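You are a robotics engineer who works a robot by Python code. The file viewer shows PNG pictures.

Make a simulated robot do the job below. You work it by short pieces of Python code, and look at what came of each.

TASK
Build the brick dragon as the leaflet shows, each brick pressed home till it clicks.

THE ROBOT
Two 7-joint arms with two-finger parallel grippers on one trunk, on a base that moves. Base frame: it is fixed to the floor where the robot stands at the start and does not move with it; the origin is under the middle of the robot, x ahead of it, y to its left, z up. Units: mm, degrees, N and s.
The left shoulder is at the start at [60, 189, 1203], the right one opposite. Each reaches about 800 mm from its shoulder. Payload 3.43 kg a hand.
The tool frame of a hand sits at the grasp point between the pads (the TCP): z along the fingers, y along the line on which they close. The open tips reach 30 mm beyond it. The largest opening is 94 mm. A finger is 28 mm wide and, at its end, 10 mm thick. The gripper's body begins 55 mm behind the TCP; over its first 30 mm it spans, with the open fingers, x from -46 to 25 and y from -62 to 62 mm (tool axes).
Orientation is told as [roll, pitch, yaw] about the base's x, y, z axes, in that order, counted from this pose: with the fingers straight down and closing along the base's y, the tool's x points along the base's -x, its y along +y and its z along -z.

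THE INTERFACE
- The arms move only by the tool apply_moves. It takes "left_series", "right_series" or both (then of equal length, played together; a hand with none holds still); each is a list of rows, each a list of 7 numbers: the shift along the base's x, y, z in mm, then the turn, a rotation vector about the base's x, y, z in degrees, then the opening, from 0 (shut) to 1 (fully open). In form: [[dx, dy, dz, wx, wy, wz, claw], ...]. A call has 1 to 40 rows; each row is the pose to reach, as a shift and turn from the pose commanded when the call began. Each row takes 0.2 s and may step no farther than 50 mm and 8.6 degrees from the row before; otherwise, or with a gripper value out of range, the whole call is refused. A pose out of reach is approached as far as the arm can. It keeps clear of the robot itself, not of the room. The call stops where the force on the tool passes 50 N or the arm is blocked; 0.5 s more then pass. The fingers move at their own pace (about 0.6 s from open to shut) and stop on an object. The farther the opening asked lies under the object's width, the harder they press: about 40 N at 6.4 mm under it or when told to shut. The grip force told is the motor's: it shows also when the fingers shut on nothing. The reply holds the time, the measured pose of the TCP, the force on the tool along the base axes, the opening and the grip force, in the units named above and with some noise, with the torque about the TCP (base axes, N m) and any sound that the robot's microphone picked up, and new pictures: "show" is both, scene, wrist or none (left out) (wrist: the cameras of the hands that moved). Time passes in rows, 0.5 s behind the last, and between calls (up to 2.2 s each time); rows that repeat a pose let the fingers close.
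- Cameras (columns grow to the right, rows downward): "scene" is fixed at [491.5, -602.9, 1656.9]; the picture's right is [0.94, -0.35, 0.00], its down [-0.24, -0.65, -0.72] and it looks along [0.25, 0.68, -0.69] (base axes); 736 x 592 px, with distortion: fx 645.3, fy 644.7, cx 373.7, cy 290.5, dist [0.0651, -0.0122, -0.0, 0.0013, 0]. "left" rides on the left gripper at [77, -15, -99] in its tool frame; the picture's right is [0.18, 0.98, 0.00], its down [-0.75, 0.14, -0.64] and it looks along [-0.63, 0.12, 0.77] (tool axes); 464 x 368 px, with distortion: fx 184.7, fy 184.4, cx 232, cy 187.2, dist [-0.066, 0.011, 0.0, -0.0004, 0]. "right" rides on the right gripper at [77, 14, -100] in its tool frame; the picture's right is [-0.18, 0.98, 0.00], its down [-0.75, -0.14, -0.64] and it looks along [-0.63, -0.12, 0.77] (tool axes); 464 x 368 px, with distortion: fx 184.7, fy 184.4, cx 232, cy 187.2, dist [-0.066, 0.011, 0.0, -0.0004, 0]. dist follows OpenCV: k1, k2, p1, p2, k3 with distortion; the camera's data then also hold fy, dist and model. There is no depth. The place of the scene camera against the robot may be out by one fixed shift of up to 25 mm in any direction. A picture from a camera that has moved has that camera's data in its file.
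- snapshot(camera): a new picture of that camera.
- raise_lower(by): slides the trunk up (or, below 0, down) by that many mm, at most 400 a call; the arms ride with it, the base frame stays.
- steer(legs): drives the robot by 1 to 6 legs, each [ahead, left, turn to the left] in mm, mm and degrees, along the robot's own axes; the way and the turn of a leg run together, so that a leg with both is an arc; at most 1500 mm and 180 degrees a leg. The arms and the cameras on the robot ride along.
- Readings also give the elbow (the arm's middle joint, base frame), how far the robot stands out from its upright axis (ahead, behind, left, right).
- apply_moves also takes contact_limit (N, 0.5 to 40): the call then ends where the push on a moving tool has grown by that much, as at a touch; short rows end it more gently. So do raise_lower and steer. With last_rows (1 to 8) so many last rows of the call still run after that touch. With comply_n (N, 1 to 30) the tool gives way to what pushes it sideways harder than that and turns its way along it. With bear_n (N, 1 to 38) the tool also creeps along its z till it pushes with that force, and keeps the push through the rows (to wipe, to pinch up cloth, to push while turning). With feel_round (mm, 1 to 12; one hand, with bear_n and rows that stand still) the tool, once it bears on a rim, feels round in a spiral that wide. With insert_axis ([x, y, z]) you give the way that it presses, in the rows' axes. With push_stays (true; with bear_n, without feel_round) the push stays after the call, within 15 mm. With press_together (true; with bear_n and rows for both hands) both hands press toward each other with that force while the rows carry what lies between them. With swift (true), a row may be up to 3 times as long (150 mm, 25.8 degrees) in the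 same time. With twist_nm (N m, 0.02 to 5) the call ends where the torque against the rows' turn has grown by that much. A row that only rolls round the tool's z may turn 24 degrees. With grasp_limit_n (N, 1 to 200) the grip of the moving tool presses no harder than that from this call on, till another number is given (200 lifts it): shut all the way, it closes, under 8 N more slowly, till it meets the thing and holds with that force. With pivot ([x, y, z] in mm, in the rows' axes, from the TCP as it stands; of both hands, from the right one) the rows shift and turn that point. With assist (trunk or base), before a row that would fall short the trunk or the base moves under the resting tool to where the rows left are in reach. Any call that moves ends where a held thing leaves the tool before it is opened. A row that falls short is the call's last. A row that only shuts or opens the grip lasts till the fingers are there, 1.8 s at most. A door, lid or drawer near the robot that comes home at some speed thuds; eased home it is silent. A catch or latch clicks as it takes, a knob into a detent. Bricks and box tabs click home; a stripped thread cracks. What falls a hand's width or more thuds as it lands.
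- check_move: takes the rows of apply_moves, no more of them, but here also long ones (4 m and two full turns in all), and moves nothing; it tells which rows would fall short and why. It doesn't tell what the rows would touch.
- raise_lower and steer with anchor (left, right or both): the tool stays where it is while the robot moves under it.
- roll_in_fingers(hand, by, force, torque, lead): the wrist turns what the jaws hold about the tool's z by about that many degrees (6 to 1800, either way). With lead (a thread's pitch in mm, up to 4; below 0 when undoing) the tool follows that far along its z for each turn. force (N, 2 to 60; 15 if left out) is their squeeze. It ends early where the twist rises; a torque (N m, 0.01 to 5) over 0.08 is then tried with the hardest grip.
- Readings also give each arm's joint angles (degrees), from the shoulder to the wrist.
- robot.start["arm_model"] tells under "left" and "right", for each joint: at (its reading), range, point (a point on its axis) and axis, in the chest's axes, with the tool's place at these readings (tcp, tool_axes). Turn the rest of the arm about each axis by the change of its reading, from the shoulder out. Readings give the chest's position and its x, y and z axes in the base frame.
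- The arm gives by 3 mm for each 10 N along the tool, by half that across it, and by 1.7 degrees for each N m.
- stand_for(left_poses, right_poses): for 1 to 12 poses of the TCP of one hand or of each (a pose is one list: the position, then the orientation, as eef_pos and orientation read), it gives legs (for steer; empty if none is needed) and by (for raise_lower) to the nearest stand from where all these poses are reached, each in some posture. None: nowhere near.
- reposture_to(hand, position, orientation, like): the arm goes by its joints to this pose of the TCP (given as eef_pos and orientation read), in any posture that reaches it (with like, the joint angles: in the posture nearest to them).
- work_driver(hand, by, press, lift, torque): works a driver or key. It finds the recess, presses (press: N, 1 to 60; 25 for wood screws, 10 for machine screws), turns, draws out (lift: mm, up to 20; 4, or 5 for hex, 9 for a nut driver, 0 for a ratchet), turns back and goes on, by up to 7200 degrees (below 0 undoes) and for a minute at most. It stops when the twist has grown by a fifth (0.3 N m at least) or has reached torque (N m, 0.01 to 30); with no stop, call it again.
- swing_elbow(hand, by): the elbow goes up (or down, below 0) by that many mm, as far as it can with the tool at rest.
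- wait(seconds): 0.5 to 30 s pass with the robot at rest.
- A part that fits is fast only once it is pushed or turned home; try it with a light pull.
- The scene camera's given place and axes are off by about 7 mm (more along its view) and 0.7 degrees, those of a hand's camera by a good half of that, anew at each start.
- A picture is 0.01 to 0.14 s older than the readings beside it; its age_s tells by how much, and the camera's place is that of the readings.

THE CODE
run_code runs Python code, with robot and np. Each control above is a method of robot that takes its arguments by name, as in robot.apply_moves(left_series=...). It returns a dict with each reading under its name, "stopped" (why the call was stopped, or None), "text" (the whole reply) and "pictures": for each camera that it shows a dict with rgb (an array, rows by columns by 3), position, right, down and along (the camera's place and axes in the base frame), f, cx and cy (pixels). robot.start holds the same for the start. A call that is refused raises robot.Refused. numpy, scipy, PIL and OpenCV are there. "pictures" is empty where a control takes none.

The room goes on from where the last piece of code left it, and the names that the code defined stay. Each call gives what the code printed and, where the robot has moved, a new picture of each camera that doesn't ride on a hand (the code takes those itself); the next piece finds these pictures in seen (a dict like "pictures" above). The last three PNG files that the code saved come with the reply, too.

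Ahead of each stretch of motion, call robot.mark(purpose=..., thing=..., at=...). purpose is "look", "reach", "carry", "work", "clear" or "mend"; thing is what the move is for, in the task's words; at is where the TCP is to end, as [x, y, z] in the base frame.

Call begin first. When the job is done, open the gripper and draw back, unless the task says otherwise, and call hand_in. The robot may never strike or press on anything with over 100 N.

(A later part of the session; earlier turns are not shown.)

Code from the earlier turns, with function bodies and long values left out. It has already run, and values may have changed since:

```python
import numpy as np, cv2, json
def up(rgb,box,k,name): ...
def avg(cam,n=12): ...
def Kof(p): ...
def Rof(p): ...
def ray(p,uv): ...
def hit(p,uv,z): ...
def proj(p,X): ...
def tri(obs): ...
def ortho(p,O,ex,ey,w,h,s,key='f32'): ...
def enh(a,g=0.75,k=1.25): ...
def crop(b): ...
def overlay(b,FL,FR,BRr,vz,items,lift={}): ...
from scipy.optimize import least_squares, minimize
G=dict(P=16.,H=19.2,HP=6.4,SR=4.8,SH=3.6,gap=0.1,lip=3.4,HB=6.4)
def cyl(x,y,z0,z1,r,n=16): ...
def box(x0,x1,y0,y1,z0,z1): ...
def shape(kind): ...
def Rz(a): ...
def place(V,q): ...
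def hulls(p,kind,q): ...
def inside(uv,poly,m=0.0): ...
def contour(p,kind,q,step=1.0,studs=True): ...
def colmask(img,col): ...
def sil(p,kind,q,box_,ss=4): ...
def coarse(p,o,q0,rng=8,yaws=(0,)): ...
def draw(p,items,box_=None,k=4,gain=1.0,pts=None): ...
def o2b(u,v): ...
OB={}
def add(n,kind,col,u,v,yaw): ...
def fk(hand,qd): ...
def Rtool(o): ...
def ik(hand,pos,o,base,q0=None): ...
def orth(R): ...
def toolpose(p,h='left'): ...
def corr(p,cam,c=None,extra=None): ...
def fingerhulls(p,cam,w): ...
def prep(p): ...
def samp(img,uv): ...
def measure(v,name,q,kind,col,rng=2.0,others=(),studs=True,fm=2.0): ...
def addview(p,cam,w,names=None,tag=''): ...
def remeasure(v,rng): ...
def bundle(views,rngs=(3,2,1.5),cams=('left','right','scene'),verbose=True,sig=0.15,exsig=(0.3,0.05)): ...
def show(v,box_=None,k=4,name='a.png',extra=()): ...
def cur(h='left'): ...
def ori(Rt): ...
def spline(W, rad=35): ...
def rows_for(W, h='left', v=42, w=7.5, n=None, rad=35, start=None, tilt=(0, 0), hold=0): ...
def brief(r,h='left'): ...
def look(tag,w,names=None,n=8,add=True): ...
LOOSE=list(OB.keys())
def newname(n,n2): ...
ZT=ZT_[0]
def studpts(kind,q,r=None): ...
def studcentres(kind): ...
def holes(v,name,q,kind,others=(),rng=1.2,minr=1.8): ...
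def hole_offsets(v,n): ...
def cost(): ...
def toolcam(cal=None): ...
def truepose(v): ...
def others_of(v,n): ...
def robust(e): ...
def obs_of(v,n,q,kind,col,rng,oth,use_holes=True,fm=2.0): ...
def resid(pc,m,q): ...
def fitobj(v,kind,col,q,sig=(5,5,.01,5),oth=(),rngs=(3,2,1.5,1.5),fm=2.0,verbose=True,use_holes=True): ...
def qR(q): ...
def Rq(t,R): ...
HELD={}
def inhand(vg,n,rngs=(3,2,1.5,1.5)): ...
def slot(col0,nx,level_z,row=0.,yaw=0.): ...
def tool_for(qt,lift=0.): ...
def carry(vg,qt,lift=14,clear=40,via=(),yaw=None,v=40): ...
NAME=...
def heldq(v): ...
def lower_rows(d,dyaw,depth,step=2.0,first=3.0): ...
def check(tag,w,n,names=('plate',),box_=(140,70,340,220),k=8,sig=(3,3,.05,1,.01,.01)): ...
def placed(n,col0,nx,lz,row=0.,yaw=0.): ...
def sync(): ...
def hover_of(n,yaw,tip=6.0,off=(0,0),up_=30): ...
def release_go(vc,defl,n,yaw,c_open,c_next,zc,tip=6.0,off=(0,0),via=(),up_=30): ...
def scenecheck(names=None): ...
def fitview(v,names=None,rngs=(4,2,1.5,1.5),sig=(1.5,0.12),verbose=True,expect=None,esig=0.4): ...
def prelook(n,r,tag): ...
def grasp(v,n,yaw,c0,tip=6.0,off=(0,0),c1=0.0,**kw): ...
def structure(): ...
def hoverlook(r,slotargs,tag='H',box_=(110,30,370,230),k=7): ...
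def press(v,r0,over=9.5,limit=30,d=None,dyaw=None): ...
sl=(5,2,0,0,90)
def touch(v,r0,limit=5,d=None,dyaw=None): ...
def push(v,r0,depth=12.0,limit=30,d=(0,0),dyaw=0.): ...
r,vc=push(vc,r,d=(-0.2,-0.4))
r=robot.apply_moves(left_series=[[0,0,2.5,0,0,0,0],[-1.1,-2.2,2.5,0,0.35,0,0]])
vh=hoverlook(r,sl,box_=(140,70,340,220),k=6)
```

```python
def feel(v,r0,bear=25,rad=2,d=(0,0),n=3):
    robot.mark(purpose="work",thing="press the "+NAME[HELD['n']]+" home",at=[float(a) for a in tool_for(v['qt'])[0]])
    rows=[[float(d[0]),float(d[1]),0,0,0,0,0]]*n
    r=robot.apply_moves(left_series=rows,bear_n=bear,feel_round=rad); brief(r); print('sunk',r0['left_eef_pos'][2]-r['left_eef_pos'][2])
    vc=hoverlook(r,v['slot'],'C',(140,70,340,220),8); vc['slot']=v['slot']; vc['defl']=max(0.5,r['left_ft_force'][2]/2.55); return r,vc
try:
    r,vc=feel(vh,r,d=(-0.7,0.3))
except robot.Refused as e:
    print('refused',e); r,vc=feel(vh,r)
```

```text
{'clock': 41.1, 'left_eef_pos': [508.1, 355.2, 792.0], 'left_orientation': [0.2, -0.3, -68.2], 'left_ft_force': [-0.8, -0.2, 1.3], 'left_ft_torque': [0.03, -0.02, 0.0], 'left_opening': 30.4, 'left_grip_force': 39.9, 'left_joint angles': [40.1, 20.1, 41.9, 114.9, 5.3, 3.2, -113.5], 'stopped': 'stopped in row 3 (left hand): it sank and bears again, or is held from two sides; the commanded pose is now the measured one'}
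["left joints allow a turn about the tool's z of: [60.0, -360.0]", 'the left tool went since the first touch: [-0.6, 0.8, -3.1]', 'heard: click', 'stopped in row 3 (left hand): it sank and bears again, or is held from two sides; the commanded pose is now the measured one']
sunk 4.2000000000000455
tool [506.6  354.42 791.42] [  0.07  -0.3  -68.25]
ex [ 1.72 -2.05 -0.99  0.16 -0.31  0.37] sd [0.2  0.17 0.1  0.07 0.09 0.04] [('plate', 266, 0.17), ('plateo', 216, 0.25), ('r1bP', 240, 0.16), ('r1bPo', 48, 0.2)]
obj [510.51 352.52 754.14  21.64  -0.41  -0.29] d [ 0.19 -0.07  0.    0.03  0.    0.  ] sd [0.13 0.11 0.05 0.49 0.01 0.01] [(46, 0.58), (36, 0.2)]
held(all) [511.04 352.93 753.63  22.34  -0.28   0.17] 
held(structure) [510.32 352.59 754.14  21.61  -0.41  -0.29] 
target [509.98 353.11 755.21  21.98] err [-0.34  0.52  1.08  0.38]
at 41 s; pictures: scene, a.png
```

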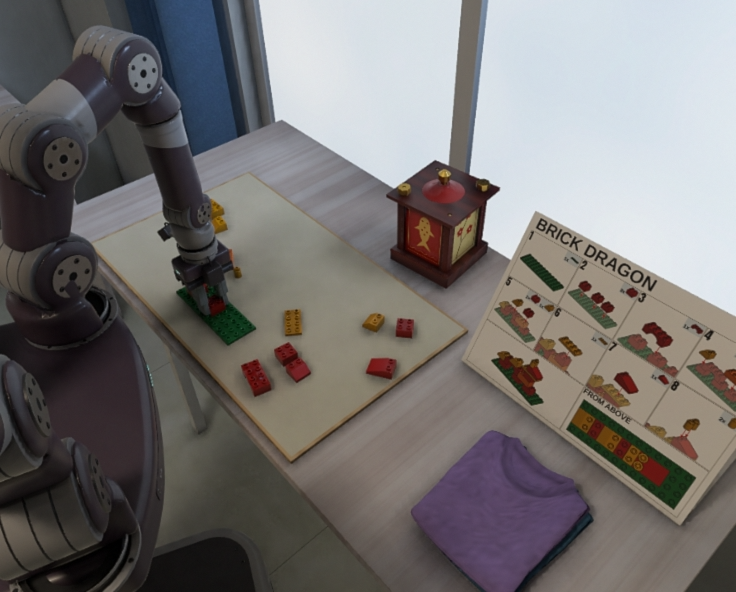

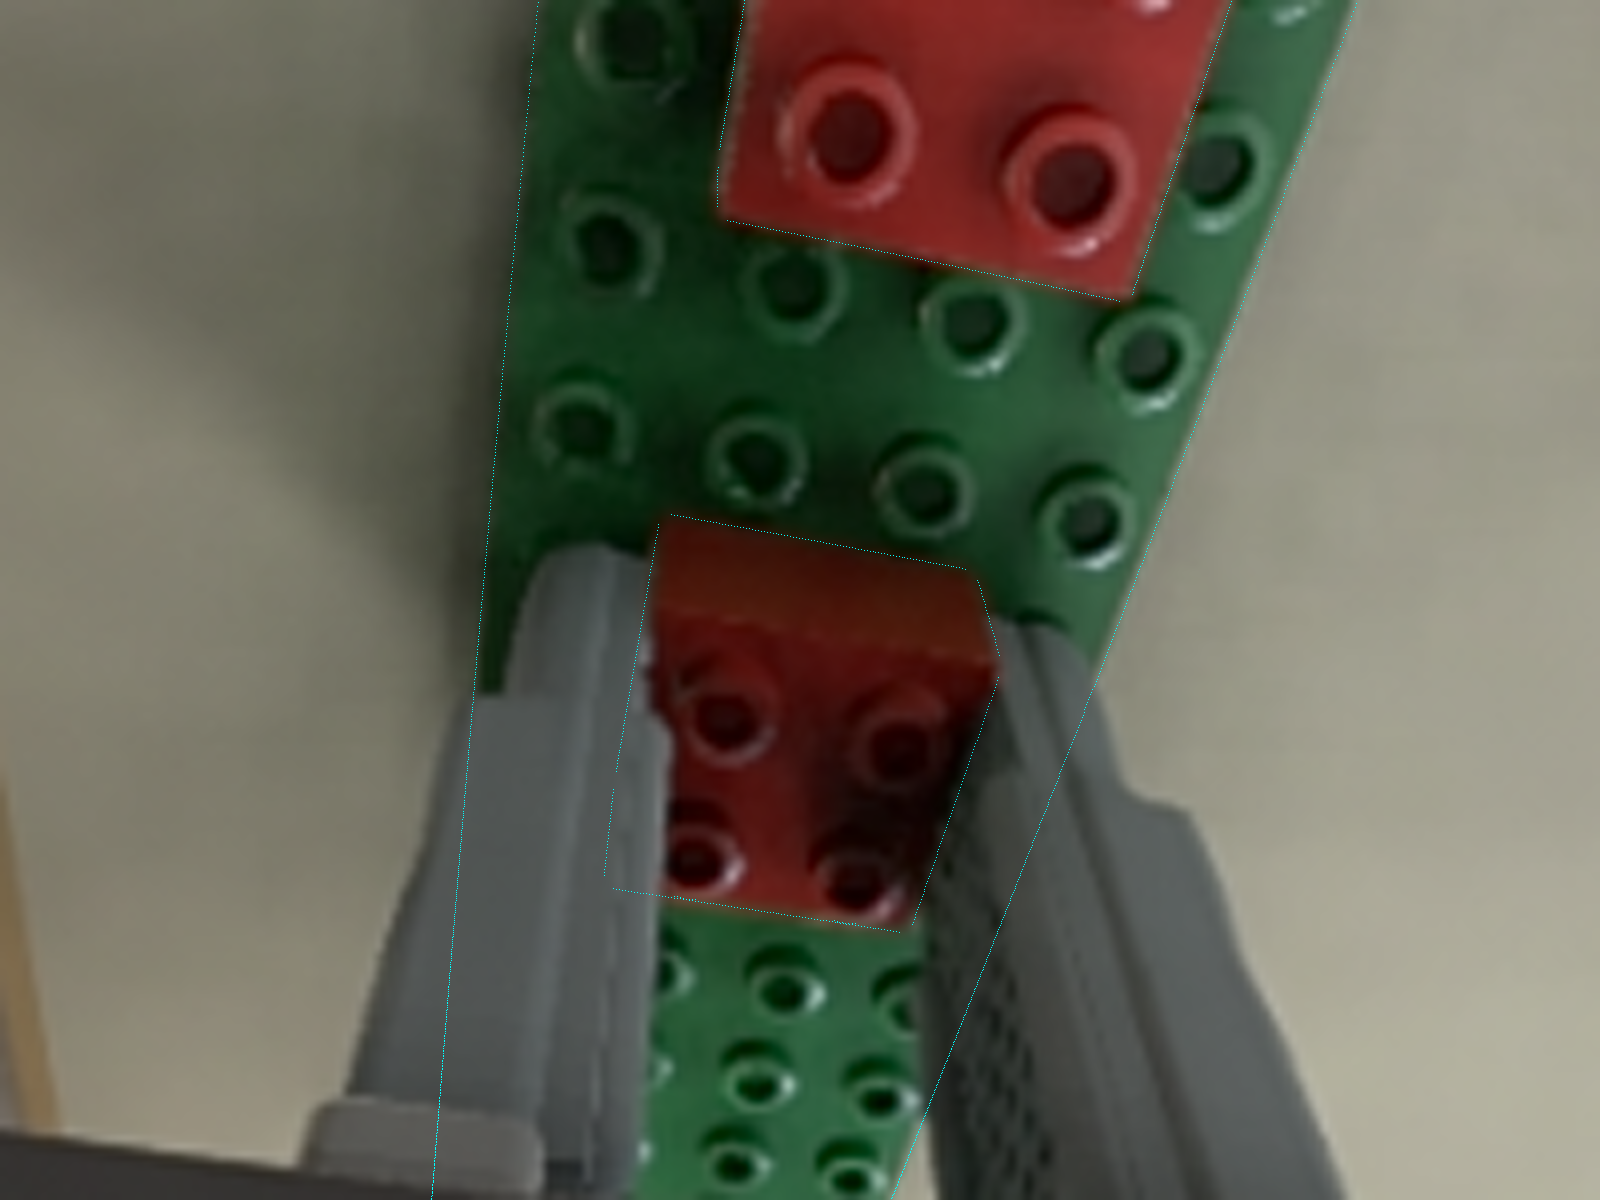

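```python
base=np.array([246,1,1017,0.])
for P_ in [[835,170,785,0,0,-28],[835,170,850,0,0,-28],[514,688,785,0,0,-20],[514,688,850,0,0,-20],[546,153,785,0,0,-82],[528,308,791,0,0,-68],[520,330,930,0,0,-68],[760,98,860,0,0,-38]]:
    q,e=ik('left',P_[:3],P_[3:],base,[20,25,30,105,0,20,-80]); print(P_,np.round(q),round(e,1))
# geometry fit on the two seated views
def geomfit(v,items,label):
    out=[]
    for it in range(2):
        ms=[]
        for n,(kind,col,q) in items.items():
            oth=[(k_,q_,c_) for m_,(k_,c_,q_) in items.items() if m_!=n]
            ms+=obs_of(v,n,q,kind,col,1.5,oth,fm=1.5)
    return ms
items={'plate':(OB['plate']['kind'],'g',OB['plate']['q']),'a':(('b',2,2),'r',slot(1,2,0)),'b':(('b',2,2),'r',slot(5,2,0))}
ms=geomfit(vc,items,'')
def adj(m,g):
    Pl=m['Pl'].copy(); isplate=m['name']=='plate'; h=G['HB'] if isplate else G['H']; dHB,dH,dSH,dHR,dW=g
    if m.get('hole'):
        C=studcentres(items[m['name']][0]); cen=C[np.argmin(np.linalg.norm(Pl[:,None]-C[None],axis=2),1)]; Pl=cen+(Pl-cen)*(1+dHR/G['HR'])
    z=Pl[:,2]; Pl[:,2]=z+np.clip(z/h,0,1)*(dHB if isplate else dH)+np.clip((z-h)/G['SH'],0,1)*dSH+(0 if isplate else dHB)
    if not m.get('hole'):
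        half=np.array([96,32]) if isplate else np.array([16,16]); Pl[:,:2]+=np.sign(Pl[:,:2])*(abs(Pl[:,:2])>half-0.2)*dW
    return Pl
def f(x):
    pc=corr(vc['p'],'left',extra=x[:6])
    e=np.concatenate([resid(pc,dict(m,Pl=adj(m,x[6:])),items[m['name']][2]) for m in ms])
    return np.r_[robust(e)/0.6,(x[:3]-vc['ex'][:3])/3,x[3:6]/0.3,x[6:]/1.0]
rr=least_squares(f,np.r_[vc['ex'],np.zeros(5)]); print(rr.x,np.sqrt(np.diag(np.linalg.inv(rr.jac.T@rr.jac))))
pc=corr(vc['p'],'left',extra=rr.x[:6])
print([(m['name'],m.get('hole'),len(m['Pl']),float(np.median(abs(resid(pc,dict(m,Pl=adj(m,rr.x[6:])),items[m['name']][2]))).round(2))) for m in ms])
```

```text
[835, 170, 785, 0, 0, -28] [ -2.  59.   9.  61.   0.  52. -26.] 0.0
[835, 170, 850, 0, 0, -28] [ -2.  61. -12.  76.   0.  55. -26.] 6.4
[514, 688, 785, 0, 0, -20] [ 67.  62.   7.  56.  -0.  55. -87.] 0.0
[514, 688, 850, 0, 0, -20] [ 67.  62. -12.  74.  -0.  55. -87.] 12.5
[546, 153, 785, 0, 0, -82] [ -8.  12.  37. 124.   1.   8. -74.] 0.0
[528, 308, 791, 0, 0, -68] [ 28.  12.  35. 123.   0.  10. -97.] 0.0
[520, 330, 930, 0, 0, -68] [  33.   -6.   20.  126.    0.   40. -102.] 0.0
[760, 98, 860, 0, 0, -38] [-11.  36.  15.  81.   0.  48. -27.] 0.0
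[ 1.81 -2.1  -0.66  0.18 -0.26  0.39 -0.04  0.37  0.11  0.03  0.05] [0.27 0.19 0.97 0.08 0.12 0.04 0.95 0.16 0.17 0.03 0.04]
[('plate', None, 268, 0.15), ('plate', True, 216, 0.24), ('a', None, 240, 0.14), ('a', True, 48, 0.19), ('b', None, 41, 0.3), ('b', True, 36, 0.25)]
at 41 s; pictures: none, as the robot has not moved
```

```python
placed('r2',5,2,0,0,90)
def updateplate(v,refit=True):
    st=structure()
    if refit and v['cam']=='left':
        v['occ']=v.get('occ',[]); fitview(v,[k for k in v['names'] if k not in st],rngs=(3,2,1.5),sig=(1.0,0.12))
    v['names']=list(LOOSE); pc=corr(v['p'],v['cam'],extra=v.get('ex')); q0=OB['plate']['q'].copy()
    for rng in (4,2,1.5):
        ms=sum([obs_of(v,n,OB[n]['q'],OB[n]['kind'],OB[n]['col'],rng,others_of(v,n),use_holes=v['cam']=='left') for n in st],[])
        def f(x):
            OB['plate']['q'][[0,1,3]]=x; sync()
            return np.r_[robust(np.concatenate([resid(pc,m,OB[m['name']]['q']) for m in ms]))/0.6,(x-q0[[0,1,3]])/5]
        rr=least_squares(f,OB['plate']['q'][[0,1,3]]); f(rr.x)
    print('plate',OB['plate']['q'],'moved',OB['plate']['q']-q0)
vc['occ']=[]; updateplate(vc)
q=OB['r3']['q']
r=release_go(vc,0.8,'r3',q[3]-90,0.53,0.53,zc=ZT+6.4+23+30+20,up_=30+45)
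r=robot.raise_lower(by=-45); brief(r)
v=prelook('r3',r,'L5')
```

```text
ex [ 0.13 -0.11 -0.1  -0.08 -0.05  0.13] sd [0.3  0.31 0.27 0.1  0.11 0.09] [('orange', 190, 0.15), ('orangeo', 24, 0.17), ('h1', 98, 0.2), ('h1o', 12, 0.35)]
plate [507.68 354.35 748.81 -68.22] moved [-2.3   1.25  0.   -0.21]
{'clock': 44.5, 'left_eef_pos': [609.2, 186.8, 860.5], 'left_orientation': [0.0, -0.1, -74.7], 'left_ft_force': [-0.1, -1.0, 0.1], 'left_ft_torque': [0.01, 0.0, -0.01], 'left_opening': 49.6, 'left_grip_force': 0.1, 'left_joint angles': [0.0, 15.3, 31.1, 114.6, 0.3, 18.9, -75.0], 'stopped': None}
["left joints allow a turn about the tool's z of: [90.0, -240.0]"]
{'clock': 45.7, 'left_eef_pos': [609.8, 188.0, 815.5], 'left_orientation': [0.0, 0.0, -74.7], 'left_ft_force': [0.6, -0.2, -0.9], 'left_ft_torque': [0.03, 0.03, -0.01], 'left_opening': 49.6, 'left_grip_force': 0.0, 'left_joint angles': [0.1, 15.9, 30.2, 115.1, 0.3, 18.7, -75.1], 'stopped': None}
tool [610.6  188.38 816.09] [  0.06  -0.06 -74.72]
ex [-0.62 -1.12 -0.99 -0.01  0.11  0.02] sd [0.12 0.23 0.09 0.07 0.04 0.02] [('r4', 39, 0.14), ('arch', 204, 0.08), ('archo', 82, 0.2), ('yB', 105, 0.25), ('yp', 269, 0.17), ('ypo', 96, 0.15), ('xr', 74, 0.25), ('xro', 24, 0.29)]
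obj [609.69 186.88 748.81  15.66] d [-0.01  0.16 -0.    0.35] sd [0.07 0.08 0.01 0.32] [(117, 0.13), (48, 0.22)]
obj [609.7  186.83 748.81  15.71] d [-0.01  0.11 -0.    0.04] sd [0.07 0.08 0.01 0.31] [(117, 0.13), (48, 0.2)]
at 46 s; pictures: scene, a.png
```

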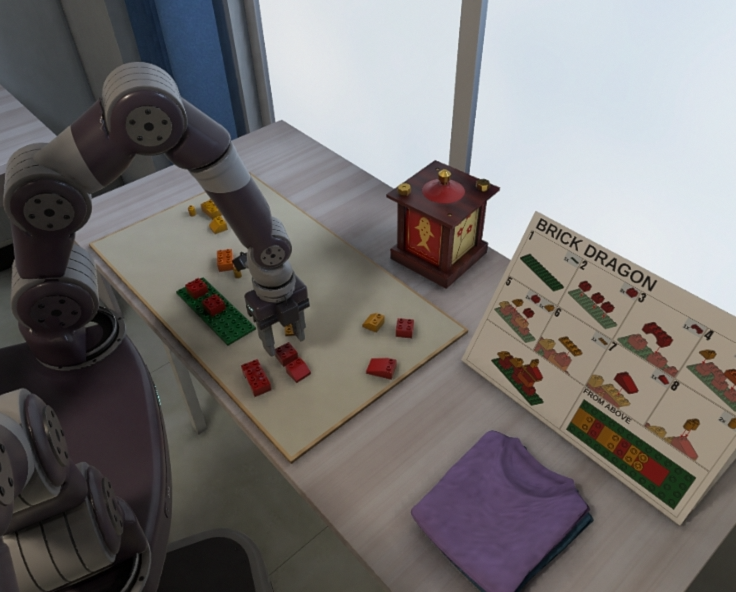

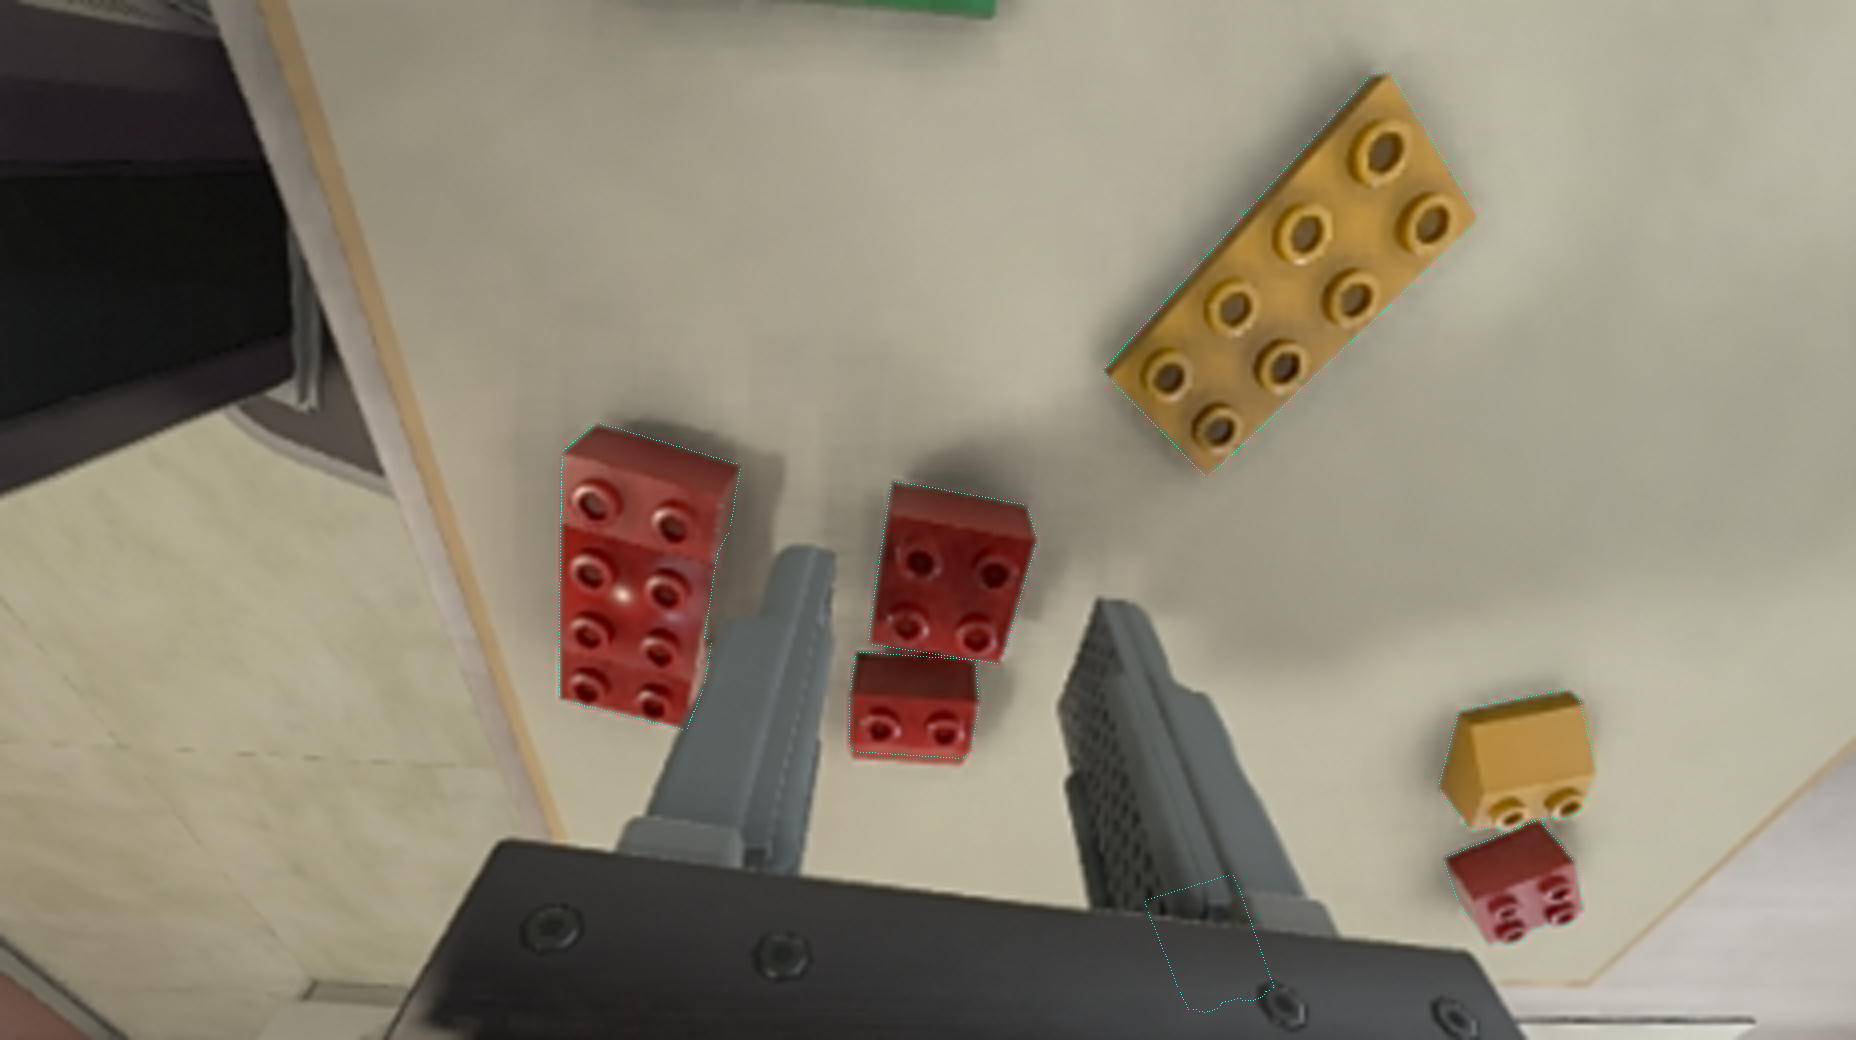

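```python
vL5=v
for lip in (3.4,4.5,5.5,6.4):
    G['lip']=lip; pc=corr(v['p'],'left',extra=v['ex']); o=OB['xr']
    q=fitobj(v,o['kind'],o['col'],o['q'],oth=others_of(v,'xr'),rngs=(3,2,2),verbose=False)
    m=measure(v,'xr',q,o['kind'],'r',2.5,others_of(v,'xr')); print(lip,np.mean(np.minimum(abs(resid(pc,m,q)),1.5)).round(3))
G['lip']=5.5
r,vg=grasp(v,'r3',OB['r3']['q'][3]-90,0.53)
sl=(8,2,0,0,90)
if 29<r['left_opening']<32:
    r=carry(vg,slot(*sl),lift=10,clear=38)
    vh=hoverlook(r,sl); vh['slot']=sl
```

```text
3.4 0.348
4.5 0.278
5.5 0.236
6.4 0.12
shift [ -0.8  -0.6 -30.3] yaw 0.4
{'clock': 47.8, 'left_eef_pos': [608.3, 186.5, 786.8], 'left_orientation': [-0.1, 0.2, -74.2], 'left_ft_force': [-1.0, 0.1, -0.4], 'left_ft_torque': [-0.01, -0.02, -0.01], 'left_opening': 30.3, 'left_grip_force': 40.5, 'left_joint angles': [-0.1, 20.3, 32.8, 113.0, -0.3, 14.1, -73.9], 'stopped': None}
["left joints allow a turn about the tool's z of: [100.0, -240.0]"]
tool [609.31 185.51 785.31] [ -0.17   0.18 -74.31]
ex [-0.16  0.47 -0.63  0.05  0.01  0.13] sd [0.08 0.15 0.07 0.05 0.03 0.02] [('r4', 29, 0.22), ('arch', 285, 0.15), ('archo', 96, 0.22), ('yB', 102, 0.19), ('yp', 316, 0.2), ('ypo', 96, 0.17), ('xr', 43, 0.57), ('xro', 12, 0.2)]
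tool vs aim [ 0.26 -0.5  -0.2 ]
obj [609.46 187.16 748.81  15.87] d [-0.24  0.32 -0.    0.16] sd [0.12 0.08 0.01 0.41] [(61, 0.13), (24, 0.18)]
in hand [ 0.79  0.55 35.8 ] [90.05 -0.23 -0.17]
{'clock': 49.6, 'left_eef_pos': [524.5, 308.9, 803.2], 'left_orientation': [-0.1, -0.2, -68.7], 'left_ft_force': [-0.8, 0.3, -0.3], 'left_ft_torque': [-0.02, 0.02, 0.02], 'left_opening': 30.3, 'left_grip_force': 39.8, 'left_joint angles': [29.4, 10.9, 35.7, 123.7, 1.3, 9.9, -99.2], 'stopped': None}
["left joints allow a turn about the tool's z of: [70.0, -270.0]"]
tool [525.73 308.26 802.15] [ -0.11  -0.2  -68.52]
ex [-2.11  0.22 -1.04  0.09 -0.35  0.05] sd [0.24 0.2  0.12 0.08 0.1  0.04] [('plate', 408, 0.13), ('plateo', 174, 0.25), ('r1bP', 7, 0.35), ('r2P', 186, 0.26), ('r2Po', 48, 0.21)]
obj [524.98 309.32 765.46  21.27  -0.48  -0.41] d [ 0.28 -0.19  0.   -0.31 -0.    0.  ] sd [0.13 0.11 0.05 0.54 0.01 0.01] [(30, 0.28), (36, 0.24)]
held(all) [524.66 309.42 765.38  21.45  -0.52  -0.32] 
held(structure) [524.71 309.51 765.45  21.59  -0.48  -0.41] 
target [525.49 309.78 755.21  21.78] err [  0.78   0.27 -10.24   0.19]
at 50 s; pictures: scene, a.png
```

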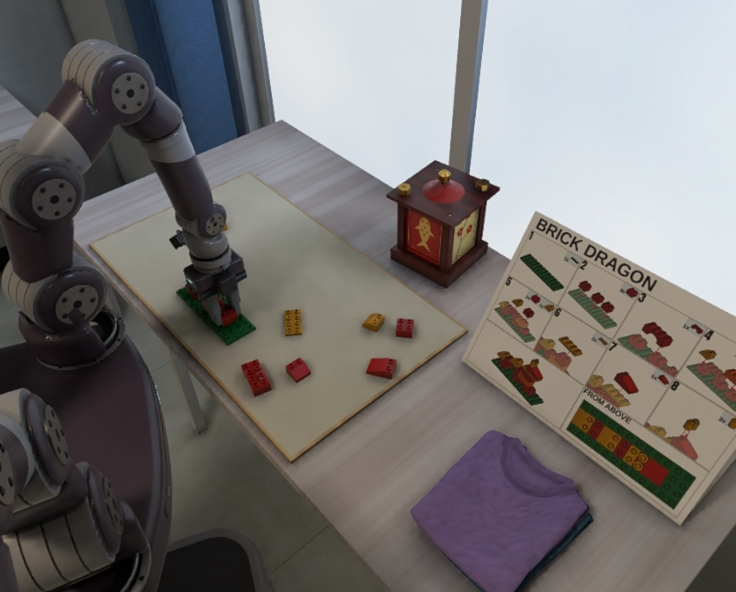

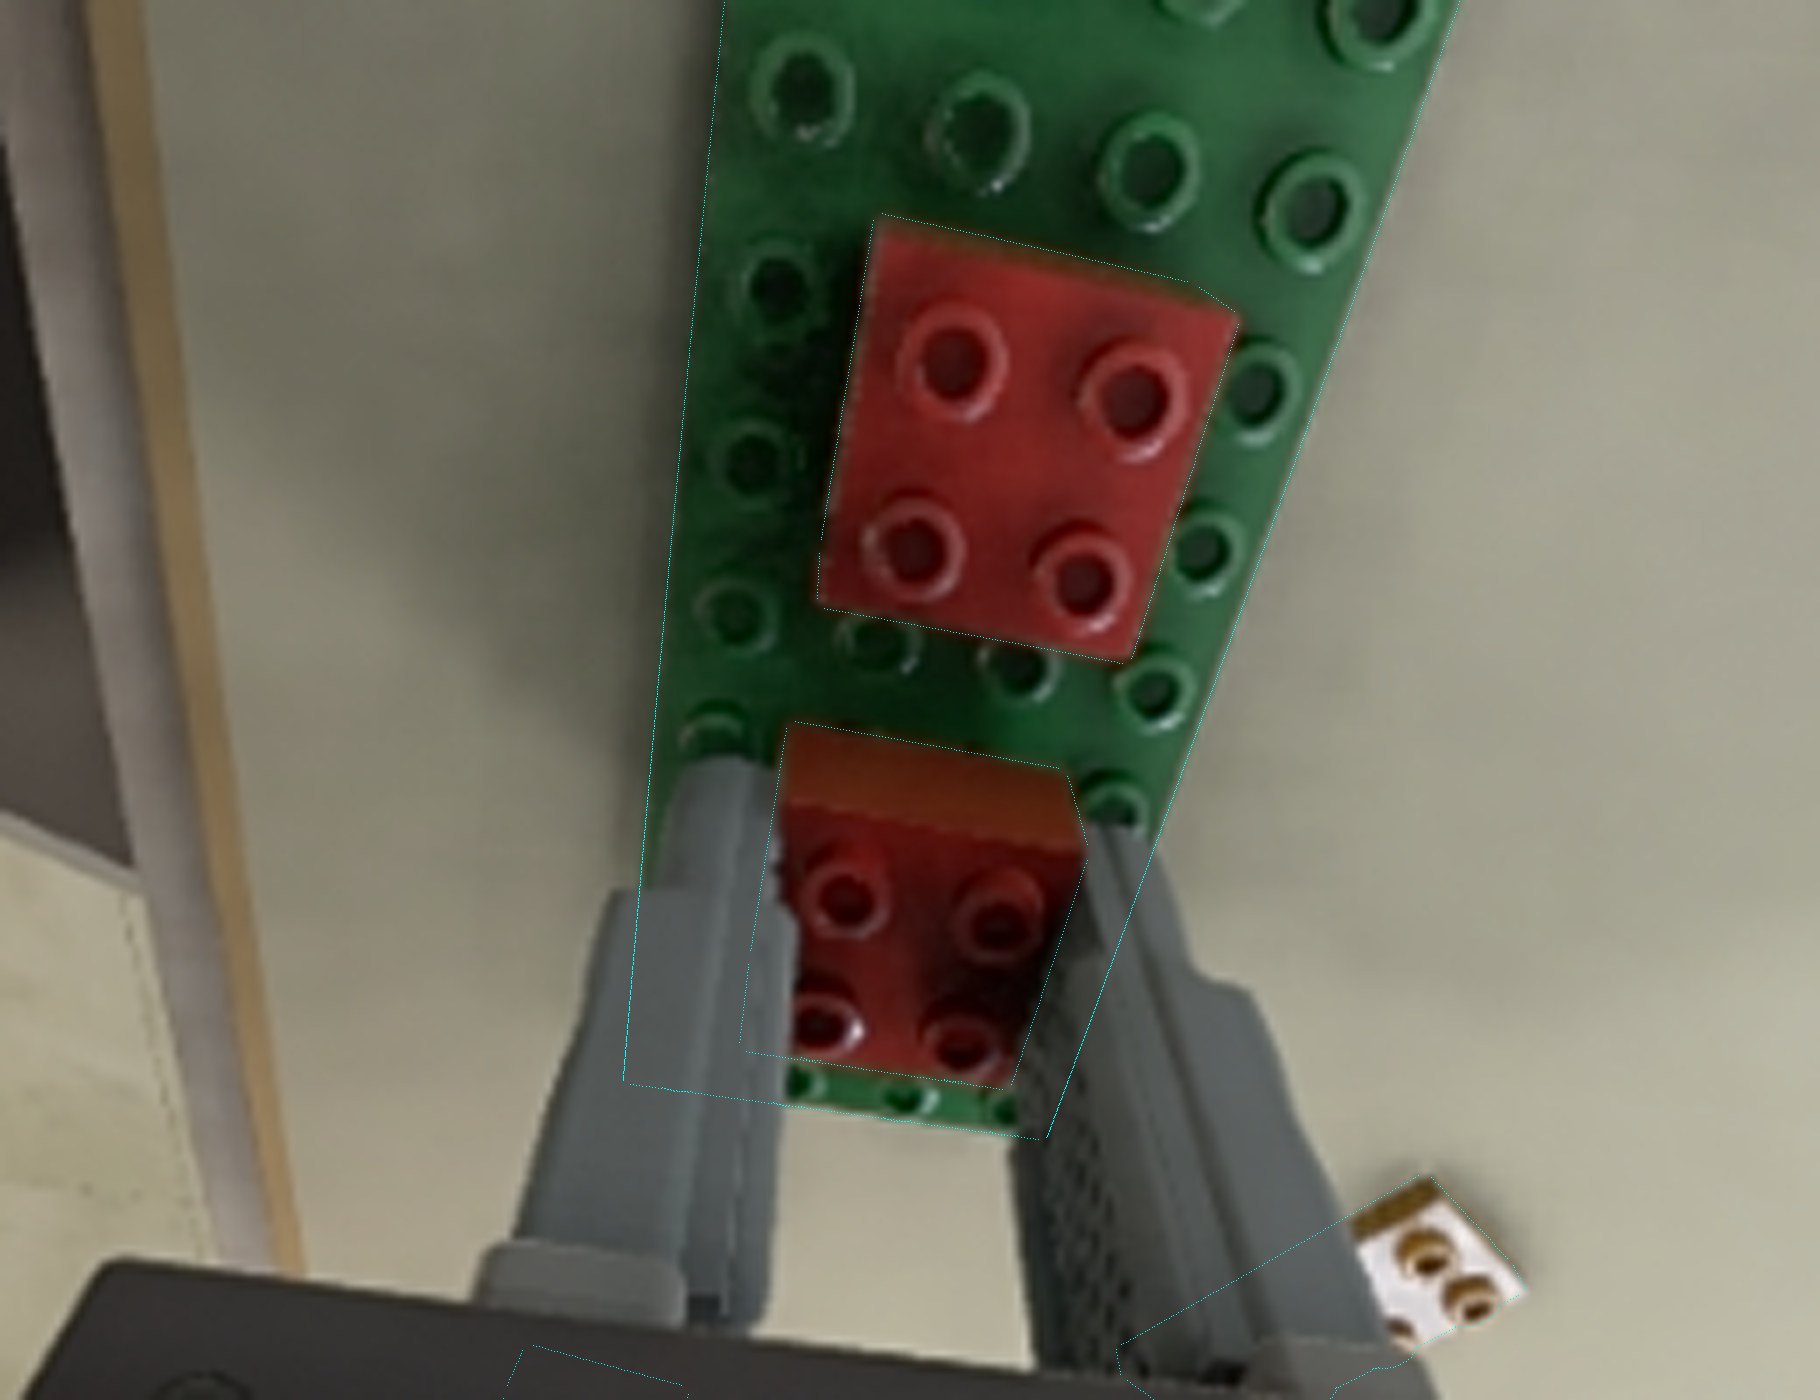

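```python
G['lip']=6.4
def hoverlook(r,slotargs,tag='H',box_=(110,30,370,230),k=7):
    n=HELD['n']; o=OB[n]; v=look(tag,r['left_opening'],add=False); v['occ']=[(o['kind'],heldq(v),o['col'])]
    fitview(v,structure(),rngs=(5,3,2,1.5,1.5),sig=(3,0.06)); v['occ']=[(o['kind'],heldq(v),o['col'])]
    q1=heldq(v); q2=fitobj(v,o['kind'],o['col'],q1,(3,3,.05,1 if o['kind']!='round' else .01,.01,.01),fm=1.0); qt=slot(*slotargs)
    e=qt-q1[:4]; e[3]=(e[3]+180)%360-180
    print('held',q1,'\ntarget',qt,'err',e); show(v,box_,k,extra=[(o['kind'],q1)]); v['q1']=q1; v['q2']=q2; v['qt']=qt; v['slot']=slotargs; v['err']=e
    return v
BI=np.array([0.2,-0.42])
vh=hoverlook(r,sl)
r,vc=touch(vh,r,d=vh['err'][:2]+BI,dyaw=0.1)
```

```text
tool [525.73 308.26 802.15] [ -0.11  -0.2  -68.52]
ex [-1.46  0.4  -0.86  0.02 -0.09  0.04] sd [0.14 0.13 0.1  0.05 0.05 0.04] [('plate', 405, 0.13), ('plateo', 166, 0.23), ('r1bP', 6, 0.46), ('r2P', 184, 0.31), ('r2Po', 48, 0.18)]
obj [525.01 309.37 765.53  21.26  -0.45  -0.15] d [ 0.26 -0.16  0.   -0.32 -0.    0.  ] sd [0.13 0.11 0.05 0.54 0.01 0.01] [(31, 0.33), (36, 0.21)]
held [524.74 309.53 765.53  21.57  -0.45  -0.15] 
target [525.49 309.78 755.21  21.78] err [  0.75   0.25 -10.31   0.2 ]
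d [ 0.95 -0.17] dyaw 0.1 h 10.31
{'clock': 51.7, 'left_eef_pos': [525.1, 310.2, 796.4], 'left_orientation': [-0.1, -0.2, -68.7], 'left_ft_force': [-0.5, 0.1, 1.1], 'left_ft_torque': [-0.02, 0.01, 0.0], 'left_opening': 30.3, 'left_grip_force': 40.3, 'left_joint angles': [29.2, 12.2, 36.5, 122.8, 1.4, 8.6, -99.2], 'stopped': "stopped in row 8 (left hand): the force on the tool changed by as much as was asked; the commanded pose now lies on the row's line, as far along as the tool got"}
["left joints allow a turn about the tool's z of: [70.0, -360.0]", "stopped in row 8 (left hand): the force on the tool changed by as much as was asked; the commanded pose now lies on the row's line, as far along as the tool got"]
sunk 6.800000000000068
tool [525.92 309.24 795.45] [ -0.05  -0.2  -68.61]
ex [-1.21 -0.67 -2.2  -0.03 -0.11  0.28] sd [0.13 0.12 0.1  0.05 0.05 0.04] [('plate', 434, 0.19), ('plateo', 164, 0.33), ('r2P', 193, 0.29), ('r2Po', 48, 0.33)]
obj [525.8  309.35 757.56  21.6   -0.49  -0.21] d [ 0.27 -0.16  0.   -0.12 -0.    0.  ] sd [0.13 0.11 0.05 0.54 0.01 0.01] [(34, 0.29), (34, 0.21)]
held [525.53 309.51 757.56  21.72  -0.49  -0.21] 
target [525.49 309.78 755.21  21.78] err [-0.04  0.26 -2.34  0.05]
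at 52 s; pictures: scene, a.png
```

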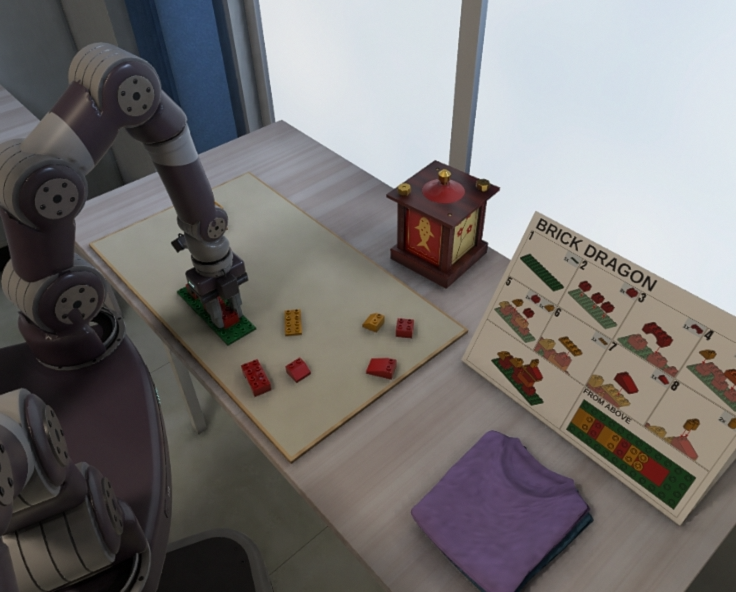

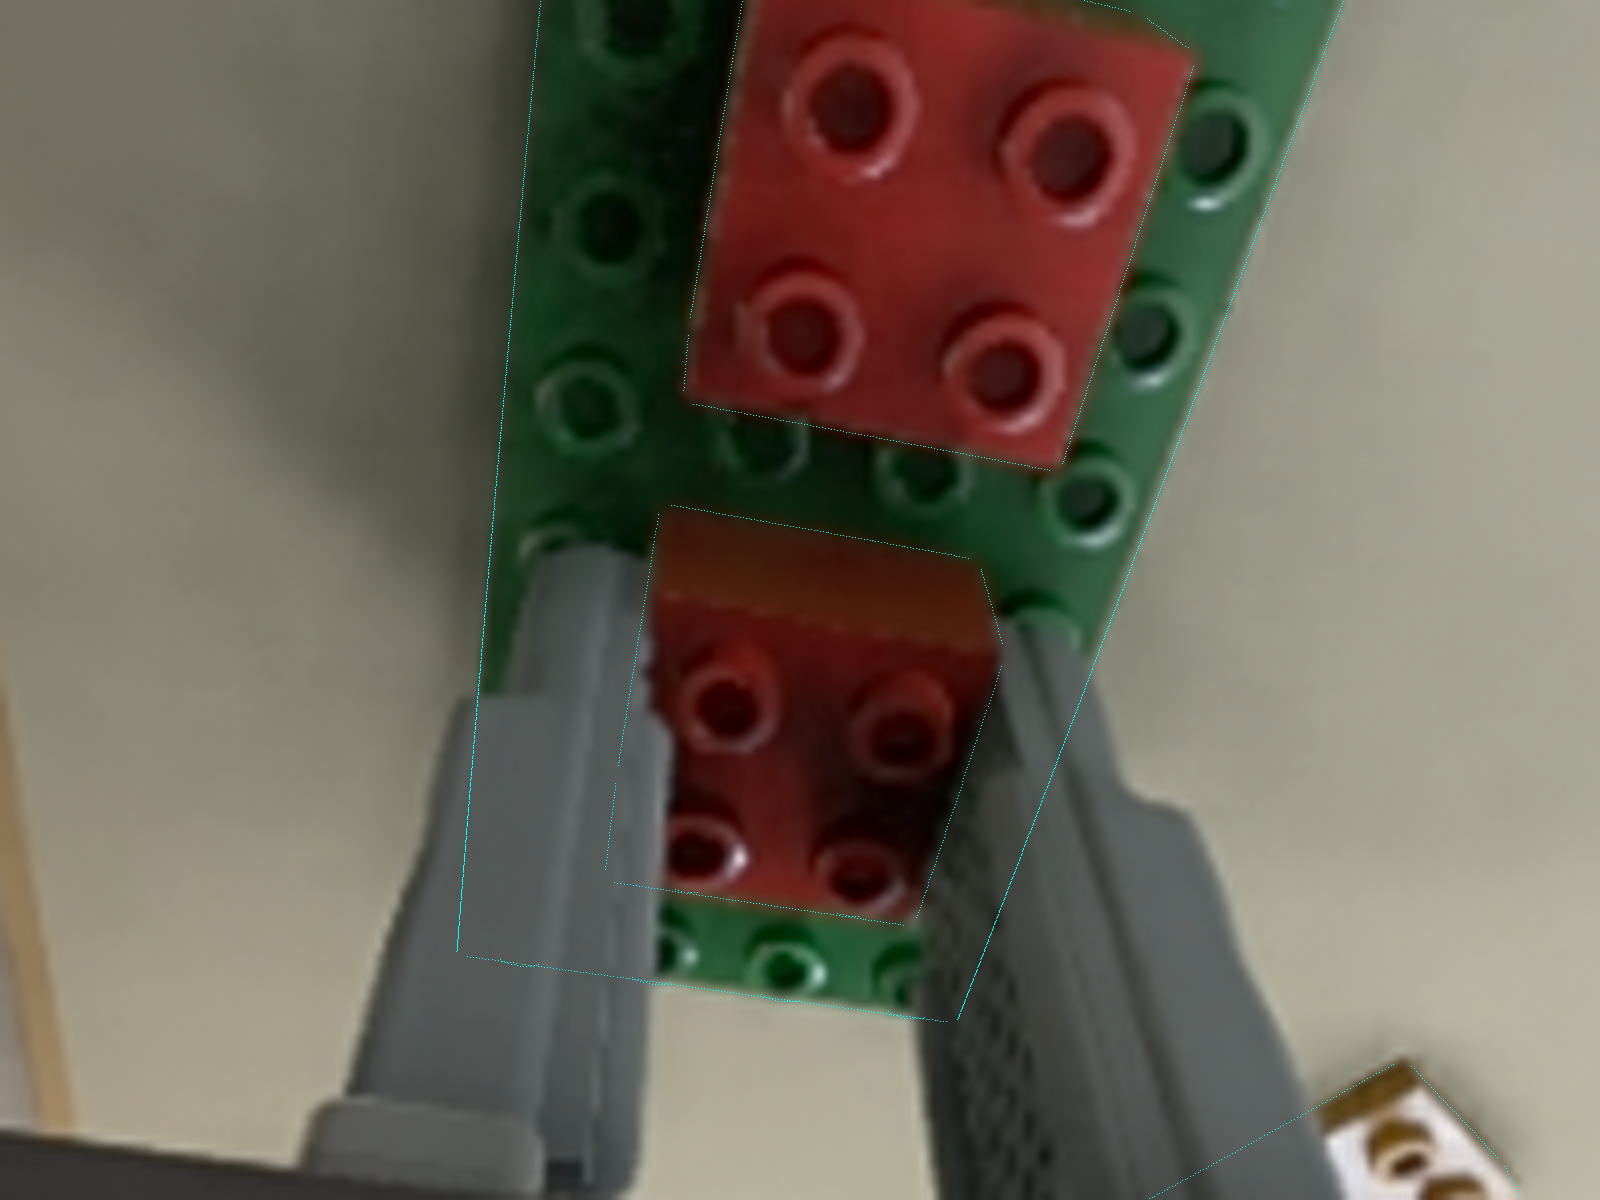

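```python
r,vc=push(vc,r,depth=12,limit=34)
```

```text
{'clock': 53.3, 'left_eef_pos': [526.7, 309.3, 792.5], 'left_orientation': [0.1, 0.0, -68.6], 'left_ft_force': [2.1, -1.1, 27.7], 'left_ft_torque': [0.01, 0.23, -0.01], 'left_opening': 30.3, 'left_grip_force': 40.5, 'left_joint angles': [29.3, 13.2, 36.7, 122.2, 0.5, 8.1, -98.3], 'stopped': None}
["left joints allow a turn about the tool's z of: [70.0, -360.0]", 'heard: click']
sunk 3.8999999999999773
tool [526.87 308.88 790.73] [ -0.06  -0.03 -68.63]
ex [-2.1  -0.43 -0.66 -0.04 -0.14  0.28] sd [0.13 0.12 0.1  0.05 0.05 0.04] [('plate', 443, 0.23), ('plateo', 164, 0.38), ('r2P', 191, 0.32), ('r2Po', 48, 0.47)]
obj [525.9  309.23 754.41  21.55  -0.35  -0.22] d [ 0.29 -0.22  0.   -0.14 -0.    0.  ] sd [0.13 0.11 0.05 0.53 0.01 0.01] [(36, 0.33), (36, 0.29)]
held [525.61 309.46 754.41  21.7   -0.35  -0.22] 
target [525.49 309.78 755.21  21.78] err [-0.13  0.32  0.81  0.08]
deflection 8.9 by force 10.9
at 53 s; pictures: scene, a.png
```

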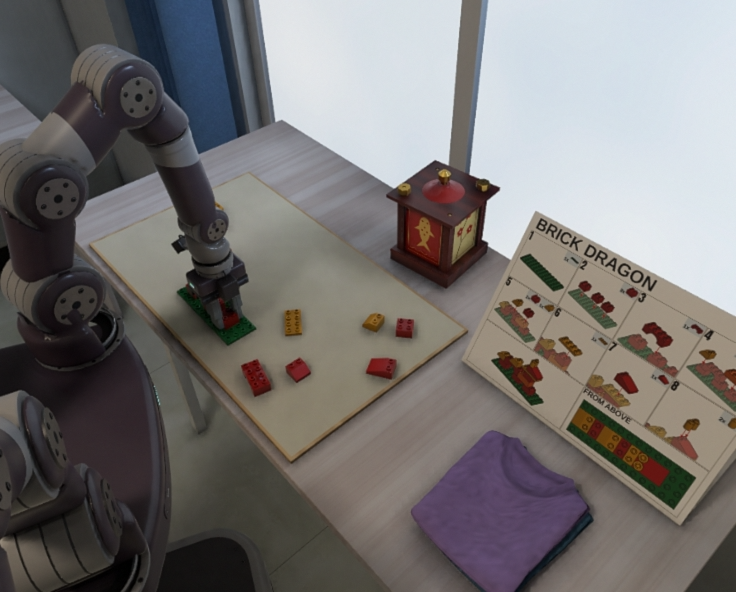

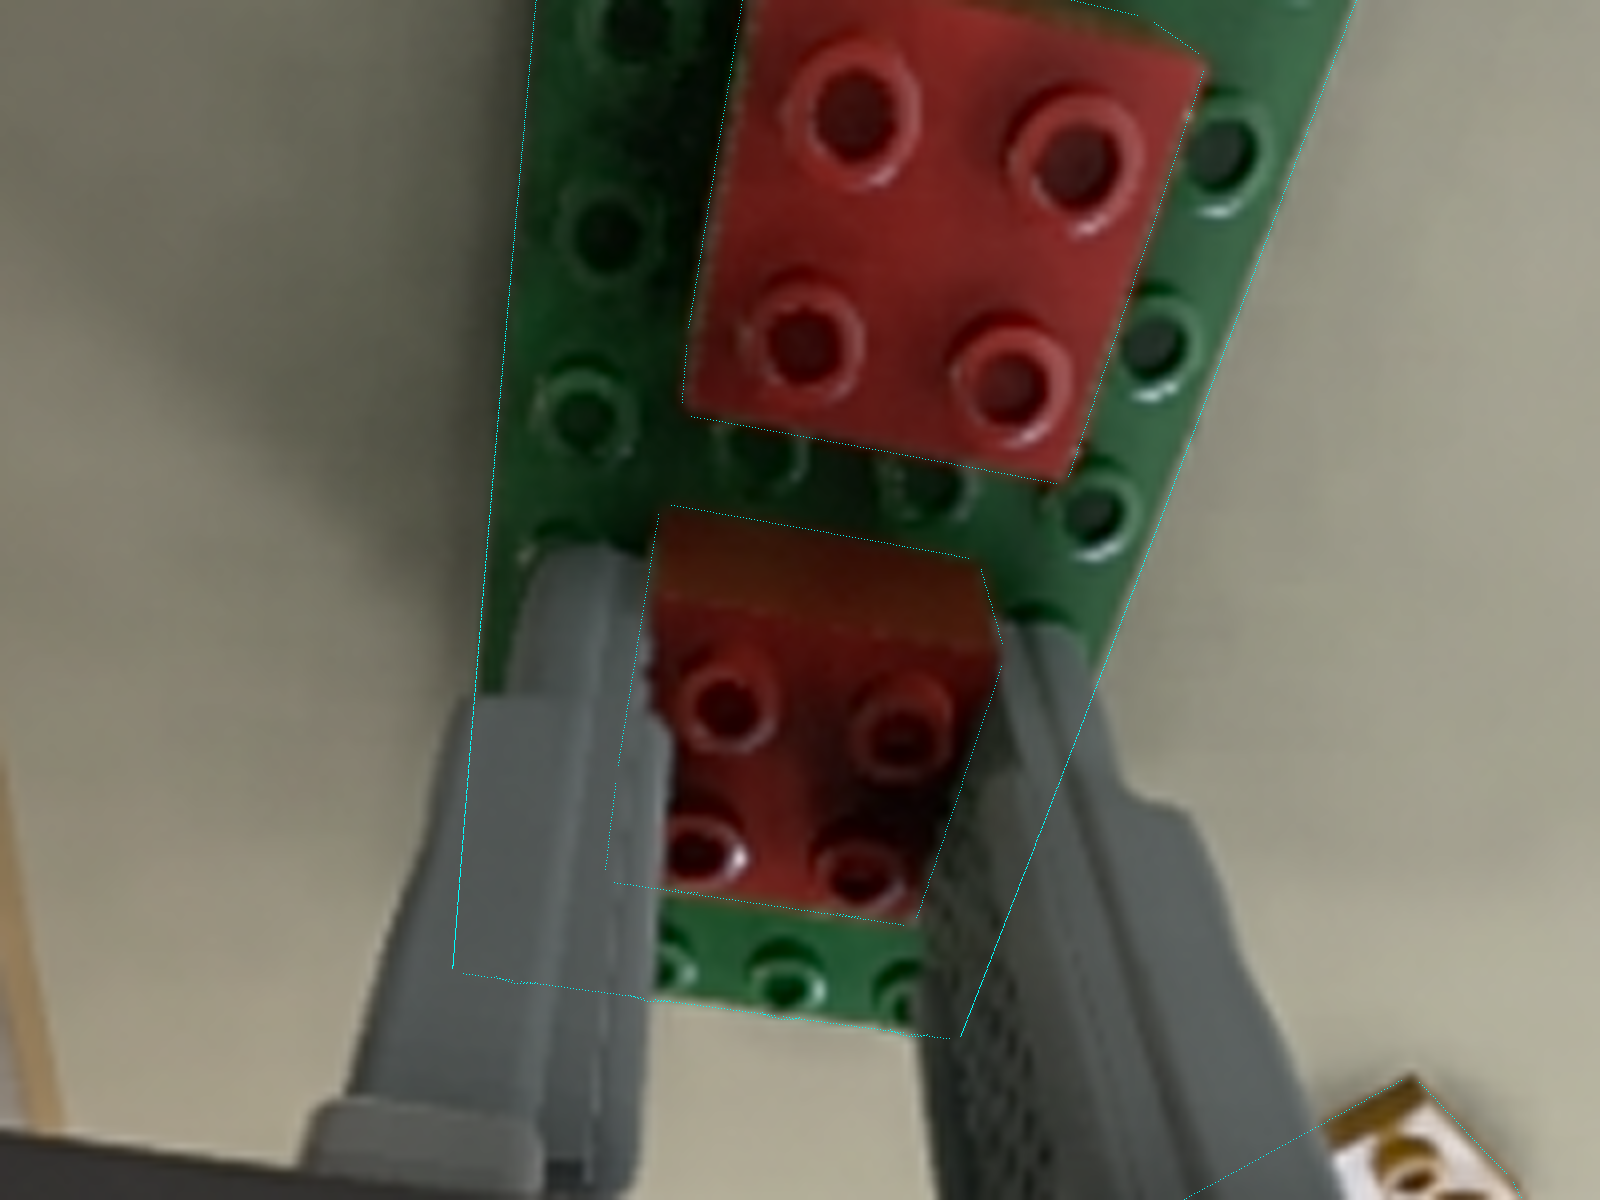

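```python
placed('r3',8,2,0,0,90)
r=release_go(vc,9.3,'arch',OB['arch']['q'][3],0.53,0.53,zc=ZT+6.4+23+30+14)
v=prelook('arch',r,'L6')
vs=dict(p=avg('scene',6),cam='scene',w=0,names=list(LOOSE),tag='s'); updateplate(vs)
```

```text
{'clock': 55.7, 'left_eef_pos': [547.0, 154.2, 816.5], 'left_orientation': [0.3, 0.2, -82.1], 'left_ft_force': [-0.7, 0.0, -0.5], 'left_ft_torque': [0.01, -0.05, 0.01], 'left_opening': 49.4, 'left_grip_force': 0.1, 'left_joint angles': [-8.2, 7.8, 34.4, 126.4, -0.8, 11.1, -73.0], 'stopped': None}
["left joints allow a turn about the tool's z of: [100.0, -240.0]"]
tool [546.42 153.41 816.63] [  0.1    0.14 -82.06]
ex [ 0.5  -0.92 -1.15  0.04  0.03 -0.03] sd [0.14 0.27 0.26 0.07 0.05 0.03] [('r4', 56, 0.1), ('yB', 60, 0.16), ('yp', 209, 0.15), ('ypo', 72, 0.31), ('rs', 53, 0.16), ('xr', 55, 0.15), ('xro', 12, 0.46)]
obj [546.49 152.67 748.81 -82.18] d [-0.31 -0.11 -0.    0.03] sd [0.04 0.06 0.01 0.11] [(306, 0.12), (96, 0.2)]
obj [546.76 152.78 748.81 -82.14] d [-0.04  0.   -0.    0.04] sd [0.04 0.06 0.01 0.11] [(309, 0.13), (96, 0.2)]
plate [508.51 354.73 748.81 -68.91] moved [ 0.83  0.37  0.   -0.68]
at 56 s; pictures: scene, a.png
```

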